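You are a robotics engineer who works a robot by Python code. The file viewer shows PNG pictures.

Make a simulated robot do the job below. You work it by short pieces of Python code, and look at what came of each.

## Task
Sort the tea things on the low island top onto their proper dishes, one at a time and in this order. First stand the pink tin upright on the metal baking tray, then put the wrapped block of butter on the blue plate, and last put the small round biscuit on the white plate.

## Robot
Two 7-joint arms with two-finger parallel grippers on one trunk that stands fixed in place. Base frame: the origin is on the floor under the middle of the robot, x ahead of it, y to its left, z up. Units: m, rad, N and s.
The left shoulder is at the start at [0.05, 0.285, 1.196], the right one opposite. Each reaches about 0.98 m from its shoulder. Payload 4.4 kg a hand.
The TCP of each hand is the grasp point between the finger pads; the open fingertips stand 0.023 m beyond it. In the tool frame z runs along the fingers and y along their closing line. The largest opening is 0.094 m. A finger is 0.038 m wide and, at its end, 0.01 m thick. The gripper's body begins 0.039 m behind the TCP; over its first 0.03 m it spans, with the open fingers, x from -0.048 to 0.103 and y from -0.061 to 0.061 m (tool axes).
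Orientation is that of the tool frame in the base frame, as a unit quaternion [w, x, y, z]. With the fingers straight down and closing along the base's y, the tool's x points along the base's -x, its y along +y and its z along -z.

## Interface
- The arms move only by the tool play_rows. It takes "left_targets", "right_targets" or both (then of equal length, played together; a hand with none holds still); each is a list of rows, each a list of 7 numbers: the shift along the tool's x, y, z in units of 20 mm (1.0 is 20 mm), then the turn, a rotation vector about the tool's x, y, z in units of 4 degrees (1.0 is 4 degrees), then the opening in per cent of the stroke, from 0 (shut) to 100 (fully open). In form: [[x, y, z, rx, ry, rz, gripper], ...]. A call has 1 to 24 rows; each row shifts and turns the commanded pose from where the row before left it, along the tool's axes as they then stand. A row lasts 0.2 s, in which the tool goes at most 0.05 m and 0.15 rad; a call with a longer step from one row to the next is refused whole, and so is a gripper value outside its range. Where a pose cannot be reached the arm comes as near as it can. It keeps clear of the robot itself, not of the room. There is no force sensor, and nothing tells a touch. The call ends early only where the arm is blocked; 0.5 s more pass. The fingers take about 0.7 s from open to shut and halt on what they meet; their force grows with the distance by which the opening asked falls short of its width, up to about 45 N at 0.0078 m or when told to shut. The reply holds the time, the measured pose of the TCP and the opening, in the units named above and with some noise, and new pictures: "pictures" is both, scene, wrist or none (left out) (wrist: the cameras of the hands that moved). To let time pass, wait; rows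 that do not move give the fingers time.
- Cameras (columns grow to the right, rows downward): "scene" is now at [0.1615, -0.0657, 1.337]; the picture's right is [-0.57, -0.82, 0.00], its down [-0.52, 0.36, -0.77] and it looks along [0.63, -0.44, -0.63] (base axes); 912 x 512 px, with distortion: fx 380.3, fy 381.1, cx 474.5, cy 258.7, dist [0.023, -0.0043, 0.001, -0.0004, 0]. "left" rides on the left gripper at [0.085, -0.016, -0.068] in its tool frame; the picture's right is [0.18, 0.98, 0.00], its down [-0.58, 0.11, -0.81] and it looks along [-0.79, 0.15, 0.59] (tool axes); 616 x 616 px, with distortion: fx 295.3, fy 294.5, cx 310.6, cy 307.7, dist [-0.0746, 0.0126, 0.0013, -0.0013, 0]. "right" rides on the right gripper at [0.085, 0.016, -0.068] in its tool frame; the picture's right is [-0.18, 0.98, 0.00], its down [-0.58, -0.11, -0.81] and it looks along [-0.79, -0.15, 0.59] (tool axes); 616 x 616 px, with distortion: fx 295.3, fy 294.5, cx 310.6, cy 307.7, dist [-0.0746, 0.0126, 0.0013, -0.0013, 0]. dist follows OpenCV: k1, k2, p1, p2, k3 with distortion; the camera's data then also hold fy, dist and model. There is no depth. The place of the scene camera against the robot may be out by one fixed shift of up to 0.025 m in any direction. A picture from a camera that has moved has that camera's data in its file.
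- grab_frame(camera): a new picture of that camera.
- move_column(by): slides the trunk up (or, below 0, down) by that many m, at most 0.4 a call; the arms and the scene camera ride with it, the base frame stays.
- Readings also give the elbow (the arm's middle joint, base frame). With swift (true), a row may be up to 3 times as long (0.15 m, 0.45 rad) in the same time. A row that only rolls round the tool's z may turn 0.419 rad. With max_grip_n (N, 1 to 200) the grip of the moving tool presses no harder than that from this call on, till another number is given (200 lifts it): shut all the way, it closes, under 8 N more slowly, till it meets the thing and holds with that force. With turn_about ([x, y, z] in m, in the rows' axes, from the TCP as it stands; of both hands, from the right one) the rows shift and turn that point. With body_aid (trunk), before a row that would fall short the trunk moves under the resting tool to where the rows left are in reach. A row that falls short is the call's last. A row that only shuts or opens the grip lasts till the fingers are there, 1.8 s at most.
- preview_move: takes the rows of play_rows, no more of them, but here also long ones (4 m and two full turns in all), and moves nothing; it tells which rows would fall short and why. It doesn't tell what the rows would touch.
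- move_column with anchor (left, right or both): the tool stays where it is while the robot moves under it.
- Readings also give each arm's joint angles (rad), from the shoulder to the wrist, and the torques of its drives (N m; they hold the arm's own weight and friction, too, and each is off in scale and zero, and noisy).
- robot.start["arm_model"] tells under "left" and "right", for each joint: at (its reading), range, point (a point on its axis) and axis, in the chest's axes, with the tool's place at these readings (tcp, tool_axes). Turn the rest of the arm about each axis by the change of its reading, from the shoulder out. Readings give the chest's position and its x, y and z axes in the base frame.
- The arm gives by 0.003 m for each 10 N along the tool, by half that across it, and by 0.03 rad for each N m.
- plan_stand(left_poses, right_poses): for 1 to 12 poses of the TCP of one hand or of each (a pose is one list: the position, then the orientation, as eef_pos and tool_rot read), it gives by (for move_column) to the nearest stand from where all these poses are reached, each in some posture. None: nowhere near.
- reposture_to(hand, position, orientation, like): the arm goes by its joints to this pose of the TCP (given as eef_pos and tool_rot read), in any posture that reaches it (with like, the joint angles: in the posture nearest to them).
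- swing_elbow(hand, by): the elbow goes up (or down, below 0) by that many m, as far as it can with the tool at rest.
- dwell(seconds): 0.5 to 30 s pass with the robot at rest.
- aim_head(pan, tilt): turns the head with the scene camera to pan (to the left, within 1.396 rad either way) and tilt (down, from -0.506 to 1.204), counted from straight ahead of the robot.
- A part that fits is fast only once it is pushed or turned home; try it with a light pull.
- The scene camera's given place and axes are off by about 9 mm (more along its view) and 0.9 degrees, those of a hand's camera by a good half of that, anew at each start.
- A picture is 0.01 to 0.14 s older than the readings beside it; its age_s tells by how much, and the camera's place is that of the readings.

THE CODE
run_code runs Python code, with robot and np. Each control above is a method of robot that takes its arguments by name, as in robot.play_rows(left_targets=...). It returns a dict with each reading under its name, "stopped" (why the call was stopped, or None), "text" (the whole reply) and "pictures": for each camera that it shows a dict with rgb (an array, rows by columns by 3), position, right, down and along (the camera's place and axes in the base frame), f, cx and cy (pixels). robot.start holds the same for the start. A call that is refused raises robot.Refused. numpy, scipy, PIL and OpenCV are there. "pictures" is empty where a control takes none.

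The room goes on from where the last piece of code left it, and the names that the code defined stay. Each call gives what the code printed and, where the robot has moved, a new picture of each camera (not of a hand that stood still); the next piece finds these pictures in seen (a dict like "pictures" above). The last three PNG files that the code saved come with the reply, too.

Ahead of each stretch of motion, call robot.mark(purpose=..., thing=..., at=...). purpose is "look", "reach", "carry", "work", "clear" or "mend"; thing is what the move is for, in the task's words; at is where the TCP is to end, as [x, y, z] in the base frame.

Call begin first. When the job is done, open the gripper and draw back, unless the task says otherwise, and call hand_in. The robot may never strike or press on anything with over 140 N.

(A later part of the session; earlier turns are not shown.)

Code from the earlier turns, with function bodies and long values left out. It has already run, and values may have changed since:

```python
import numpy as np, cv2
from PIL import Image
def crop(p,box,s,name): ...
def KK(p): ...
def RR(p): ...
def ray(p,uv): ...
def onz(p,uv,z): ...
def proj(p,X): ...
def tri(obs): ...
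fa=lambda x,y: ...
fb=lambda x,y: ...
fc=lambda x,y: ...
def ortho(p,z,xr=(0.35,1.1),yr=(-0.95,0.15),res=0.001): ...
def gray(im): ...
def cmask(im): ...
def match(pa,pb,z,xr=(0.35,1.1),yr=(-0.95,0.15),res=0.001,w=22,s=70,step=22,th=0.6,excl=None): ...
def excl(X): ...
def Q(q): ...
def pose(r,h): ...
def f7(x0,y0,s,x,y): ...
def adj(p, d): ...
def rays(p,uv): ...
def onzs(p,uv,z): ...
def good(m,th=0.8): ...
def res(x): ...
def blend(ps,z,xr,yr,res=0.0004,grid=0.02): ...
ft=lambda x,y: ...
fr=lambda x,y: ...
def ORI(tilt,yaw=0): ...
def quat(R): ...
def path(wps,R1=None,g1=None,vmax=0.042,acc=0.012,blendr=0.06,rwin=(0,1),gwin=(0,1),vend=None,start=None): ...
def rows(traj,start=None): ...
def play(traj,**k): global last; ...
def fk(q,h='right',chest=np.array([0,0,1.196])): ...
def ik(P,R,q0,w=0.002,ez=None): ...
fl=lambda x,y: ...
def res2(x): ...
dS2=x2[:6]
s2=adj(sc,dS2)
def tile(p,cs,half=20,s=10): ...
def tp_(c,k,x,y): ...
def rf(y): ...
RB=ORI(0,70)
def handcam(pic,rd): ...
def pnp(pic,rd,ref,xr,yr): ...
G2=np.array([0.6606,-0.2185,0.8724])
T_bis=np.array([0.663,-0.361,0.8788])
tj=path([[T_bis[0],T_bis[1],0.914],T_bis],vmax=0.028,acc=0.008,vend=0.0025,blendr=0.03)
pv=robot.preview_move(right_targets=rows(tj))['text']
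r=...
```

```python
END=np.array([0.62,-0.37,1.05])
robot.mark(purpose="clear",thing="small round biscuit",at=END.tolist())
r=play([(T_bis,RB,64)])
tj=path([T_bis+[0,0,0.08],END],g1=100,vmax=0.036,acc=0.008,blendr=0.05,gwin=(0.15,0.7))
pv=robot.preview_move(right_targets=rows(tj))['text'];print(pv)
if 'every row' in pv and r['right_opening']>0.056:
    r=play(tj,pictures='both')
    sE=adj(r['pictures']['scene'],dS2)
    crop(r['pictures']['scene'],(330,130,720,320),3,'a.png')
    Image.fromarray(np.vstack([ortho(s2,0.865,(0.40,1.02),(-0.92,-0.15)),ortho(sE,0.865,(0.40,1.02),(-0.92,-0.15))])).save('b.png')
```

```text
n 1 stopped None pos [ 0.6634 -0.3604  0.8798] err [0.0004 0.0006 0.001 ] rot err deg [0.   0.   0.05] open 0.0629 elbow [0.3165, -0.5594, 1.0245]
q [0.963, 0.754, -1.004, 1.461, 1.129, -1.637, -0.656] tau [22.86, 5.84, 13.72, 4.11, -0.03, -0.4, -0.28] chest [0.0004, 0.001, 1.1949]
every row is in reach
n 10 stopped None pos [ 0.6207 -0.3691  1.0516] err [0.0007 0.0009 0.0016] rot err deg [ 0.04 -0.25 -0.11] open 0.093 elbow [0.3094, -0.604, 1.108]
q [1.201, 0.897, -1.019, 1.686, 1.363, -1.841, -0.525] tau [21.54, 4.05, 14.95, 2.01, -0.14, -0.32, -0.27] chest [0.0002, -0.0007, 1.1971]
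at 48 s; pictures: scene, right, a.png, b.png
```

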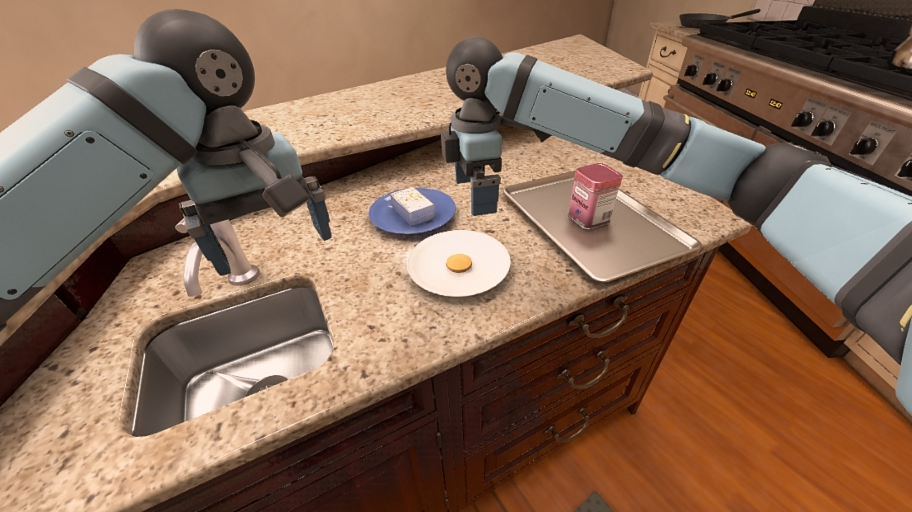

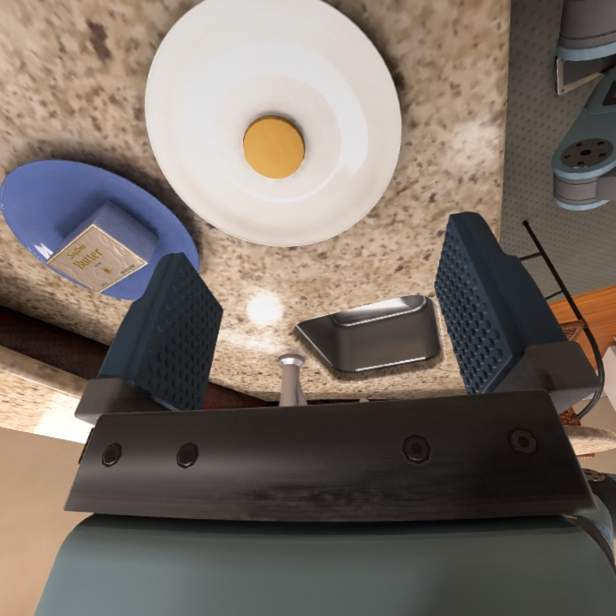

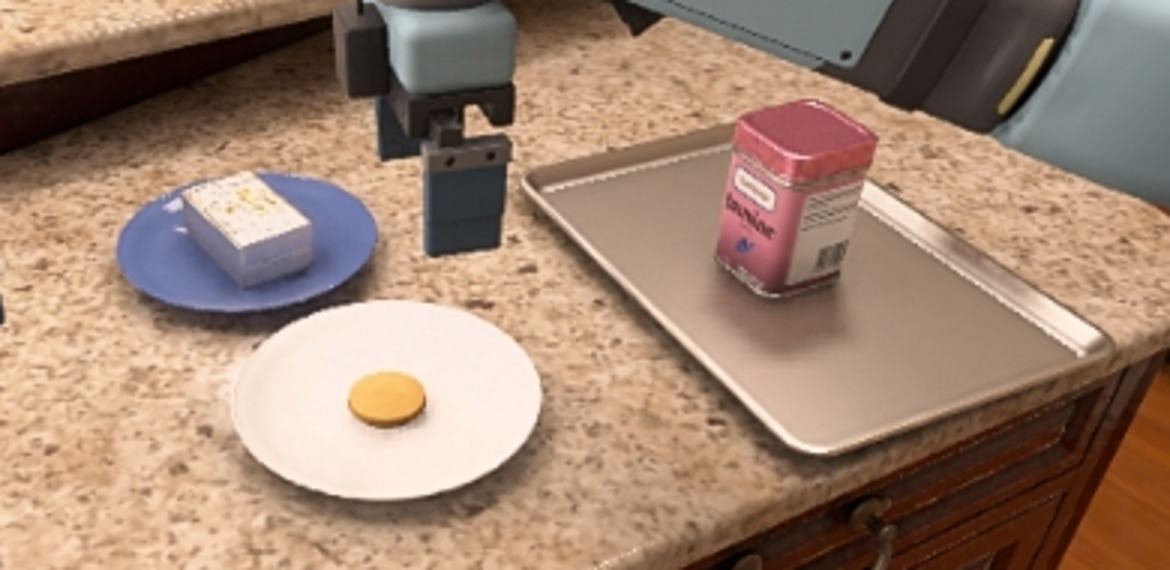

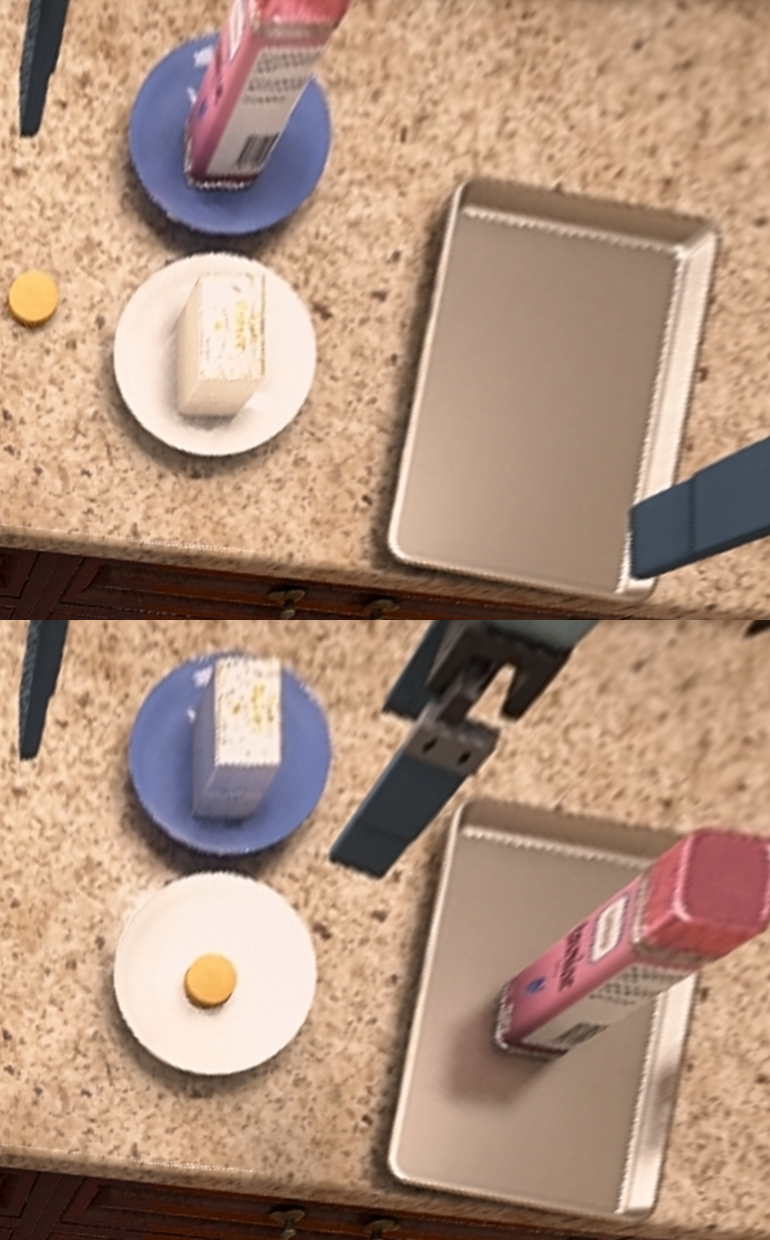

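Request:
hand_in()

```text
Handed in.
```

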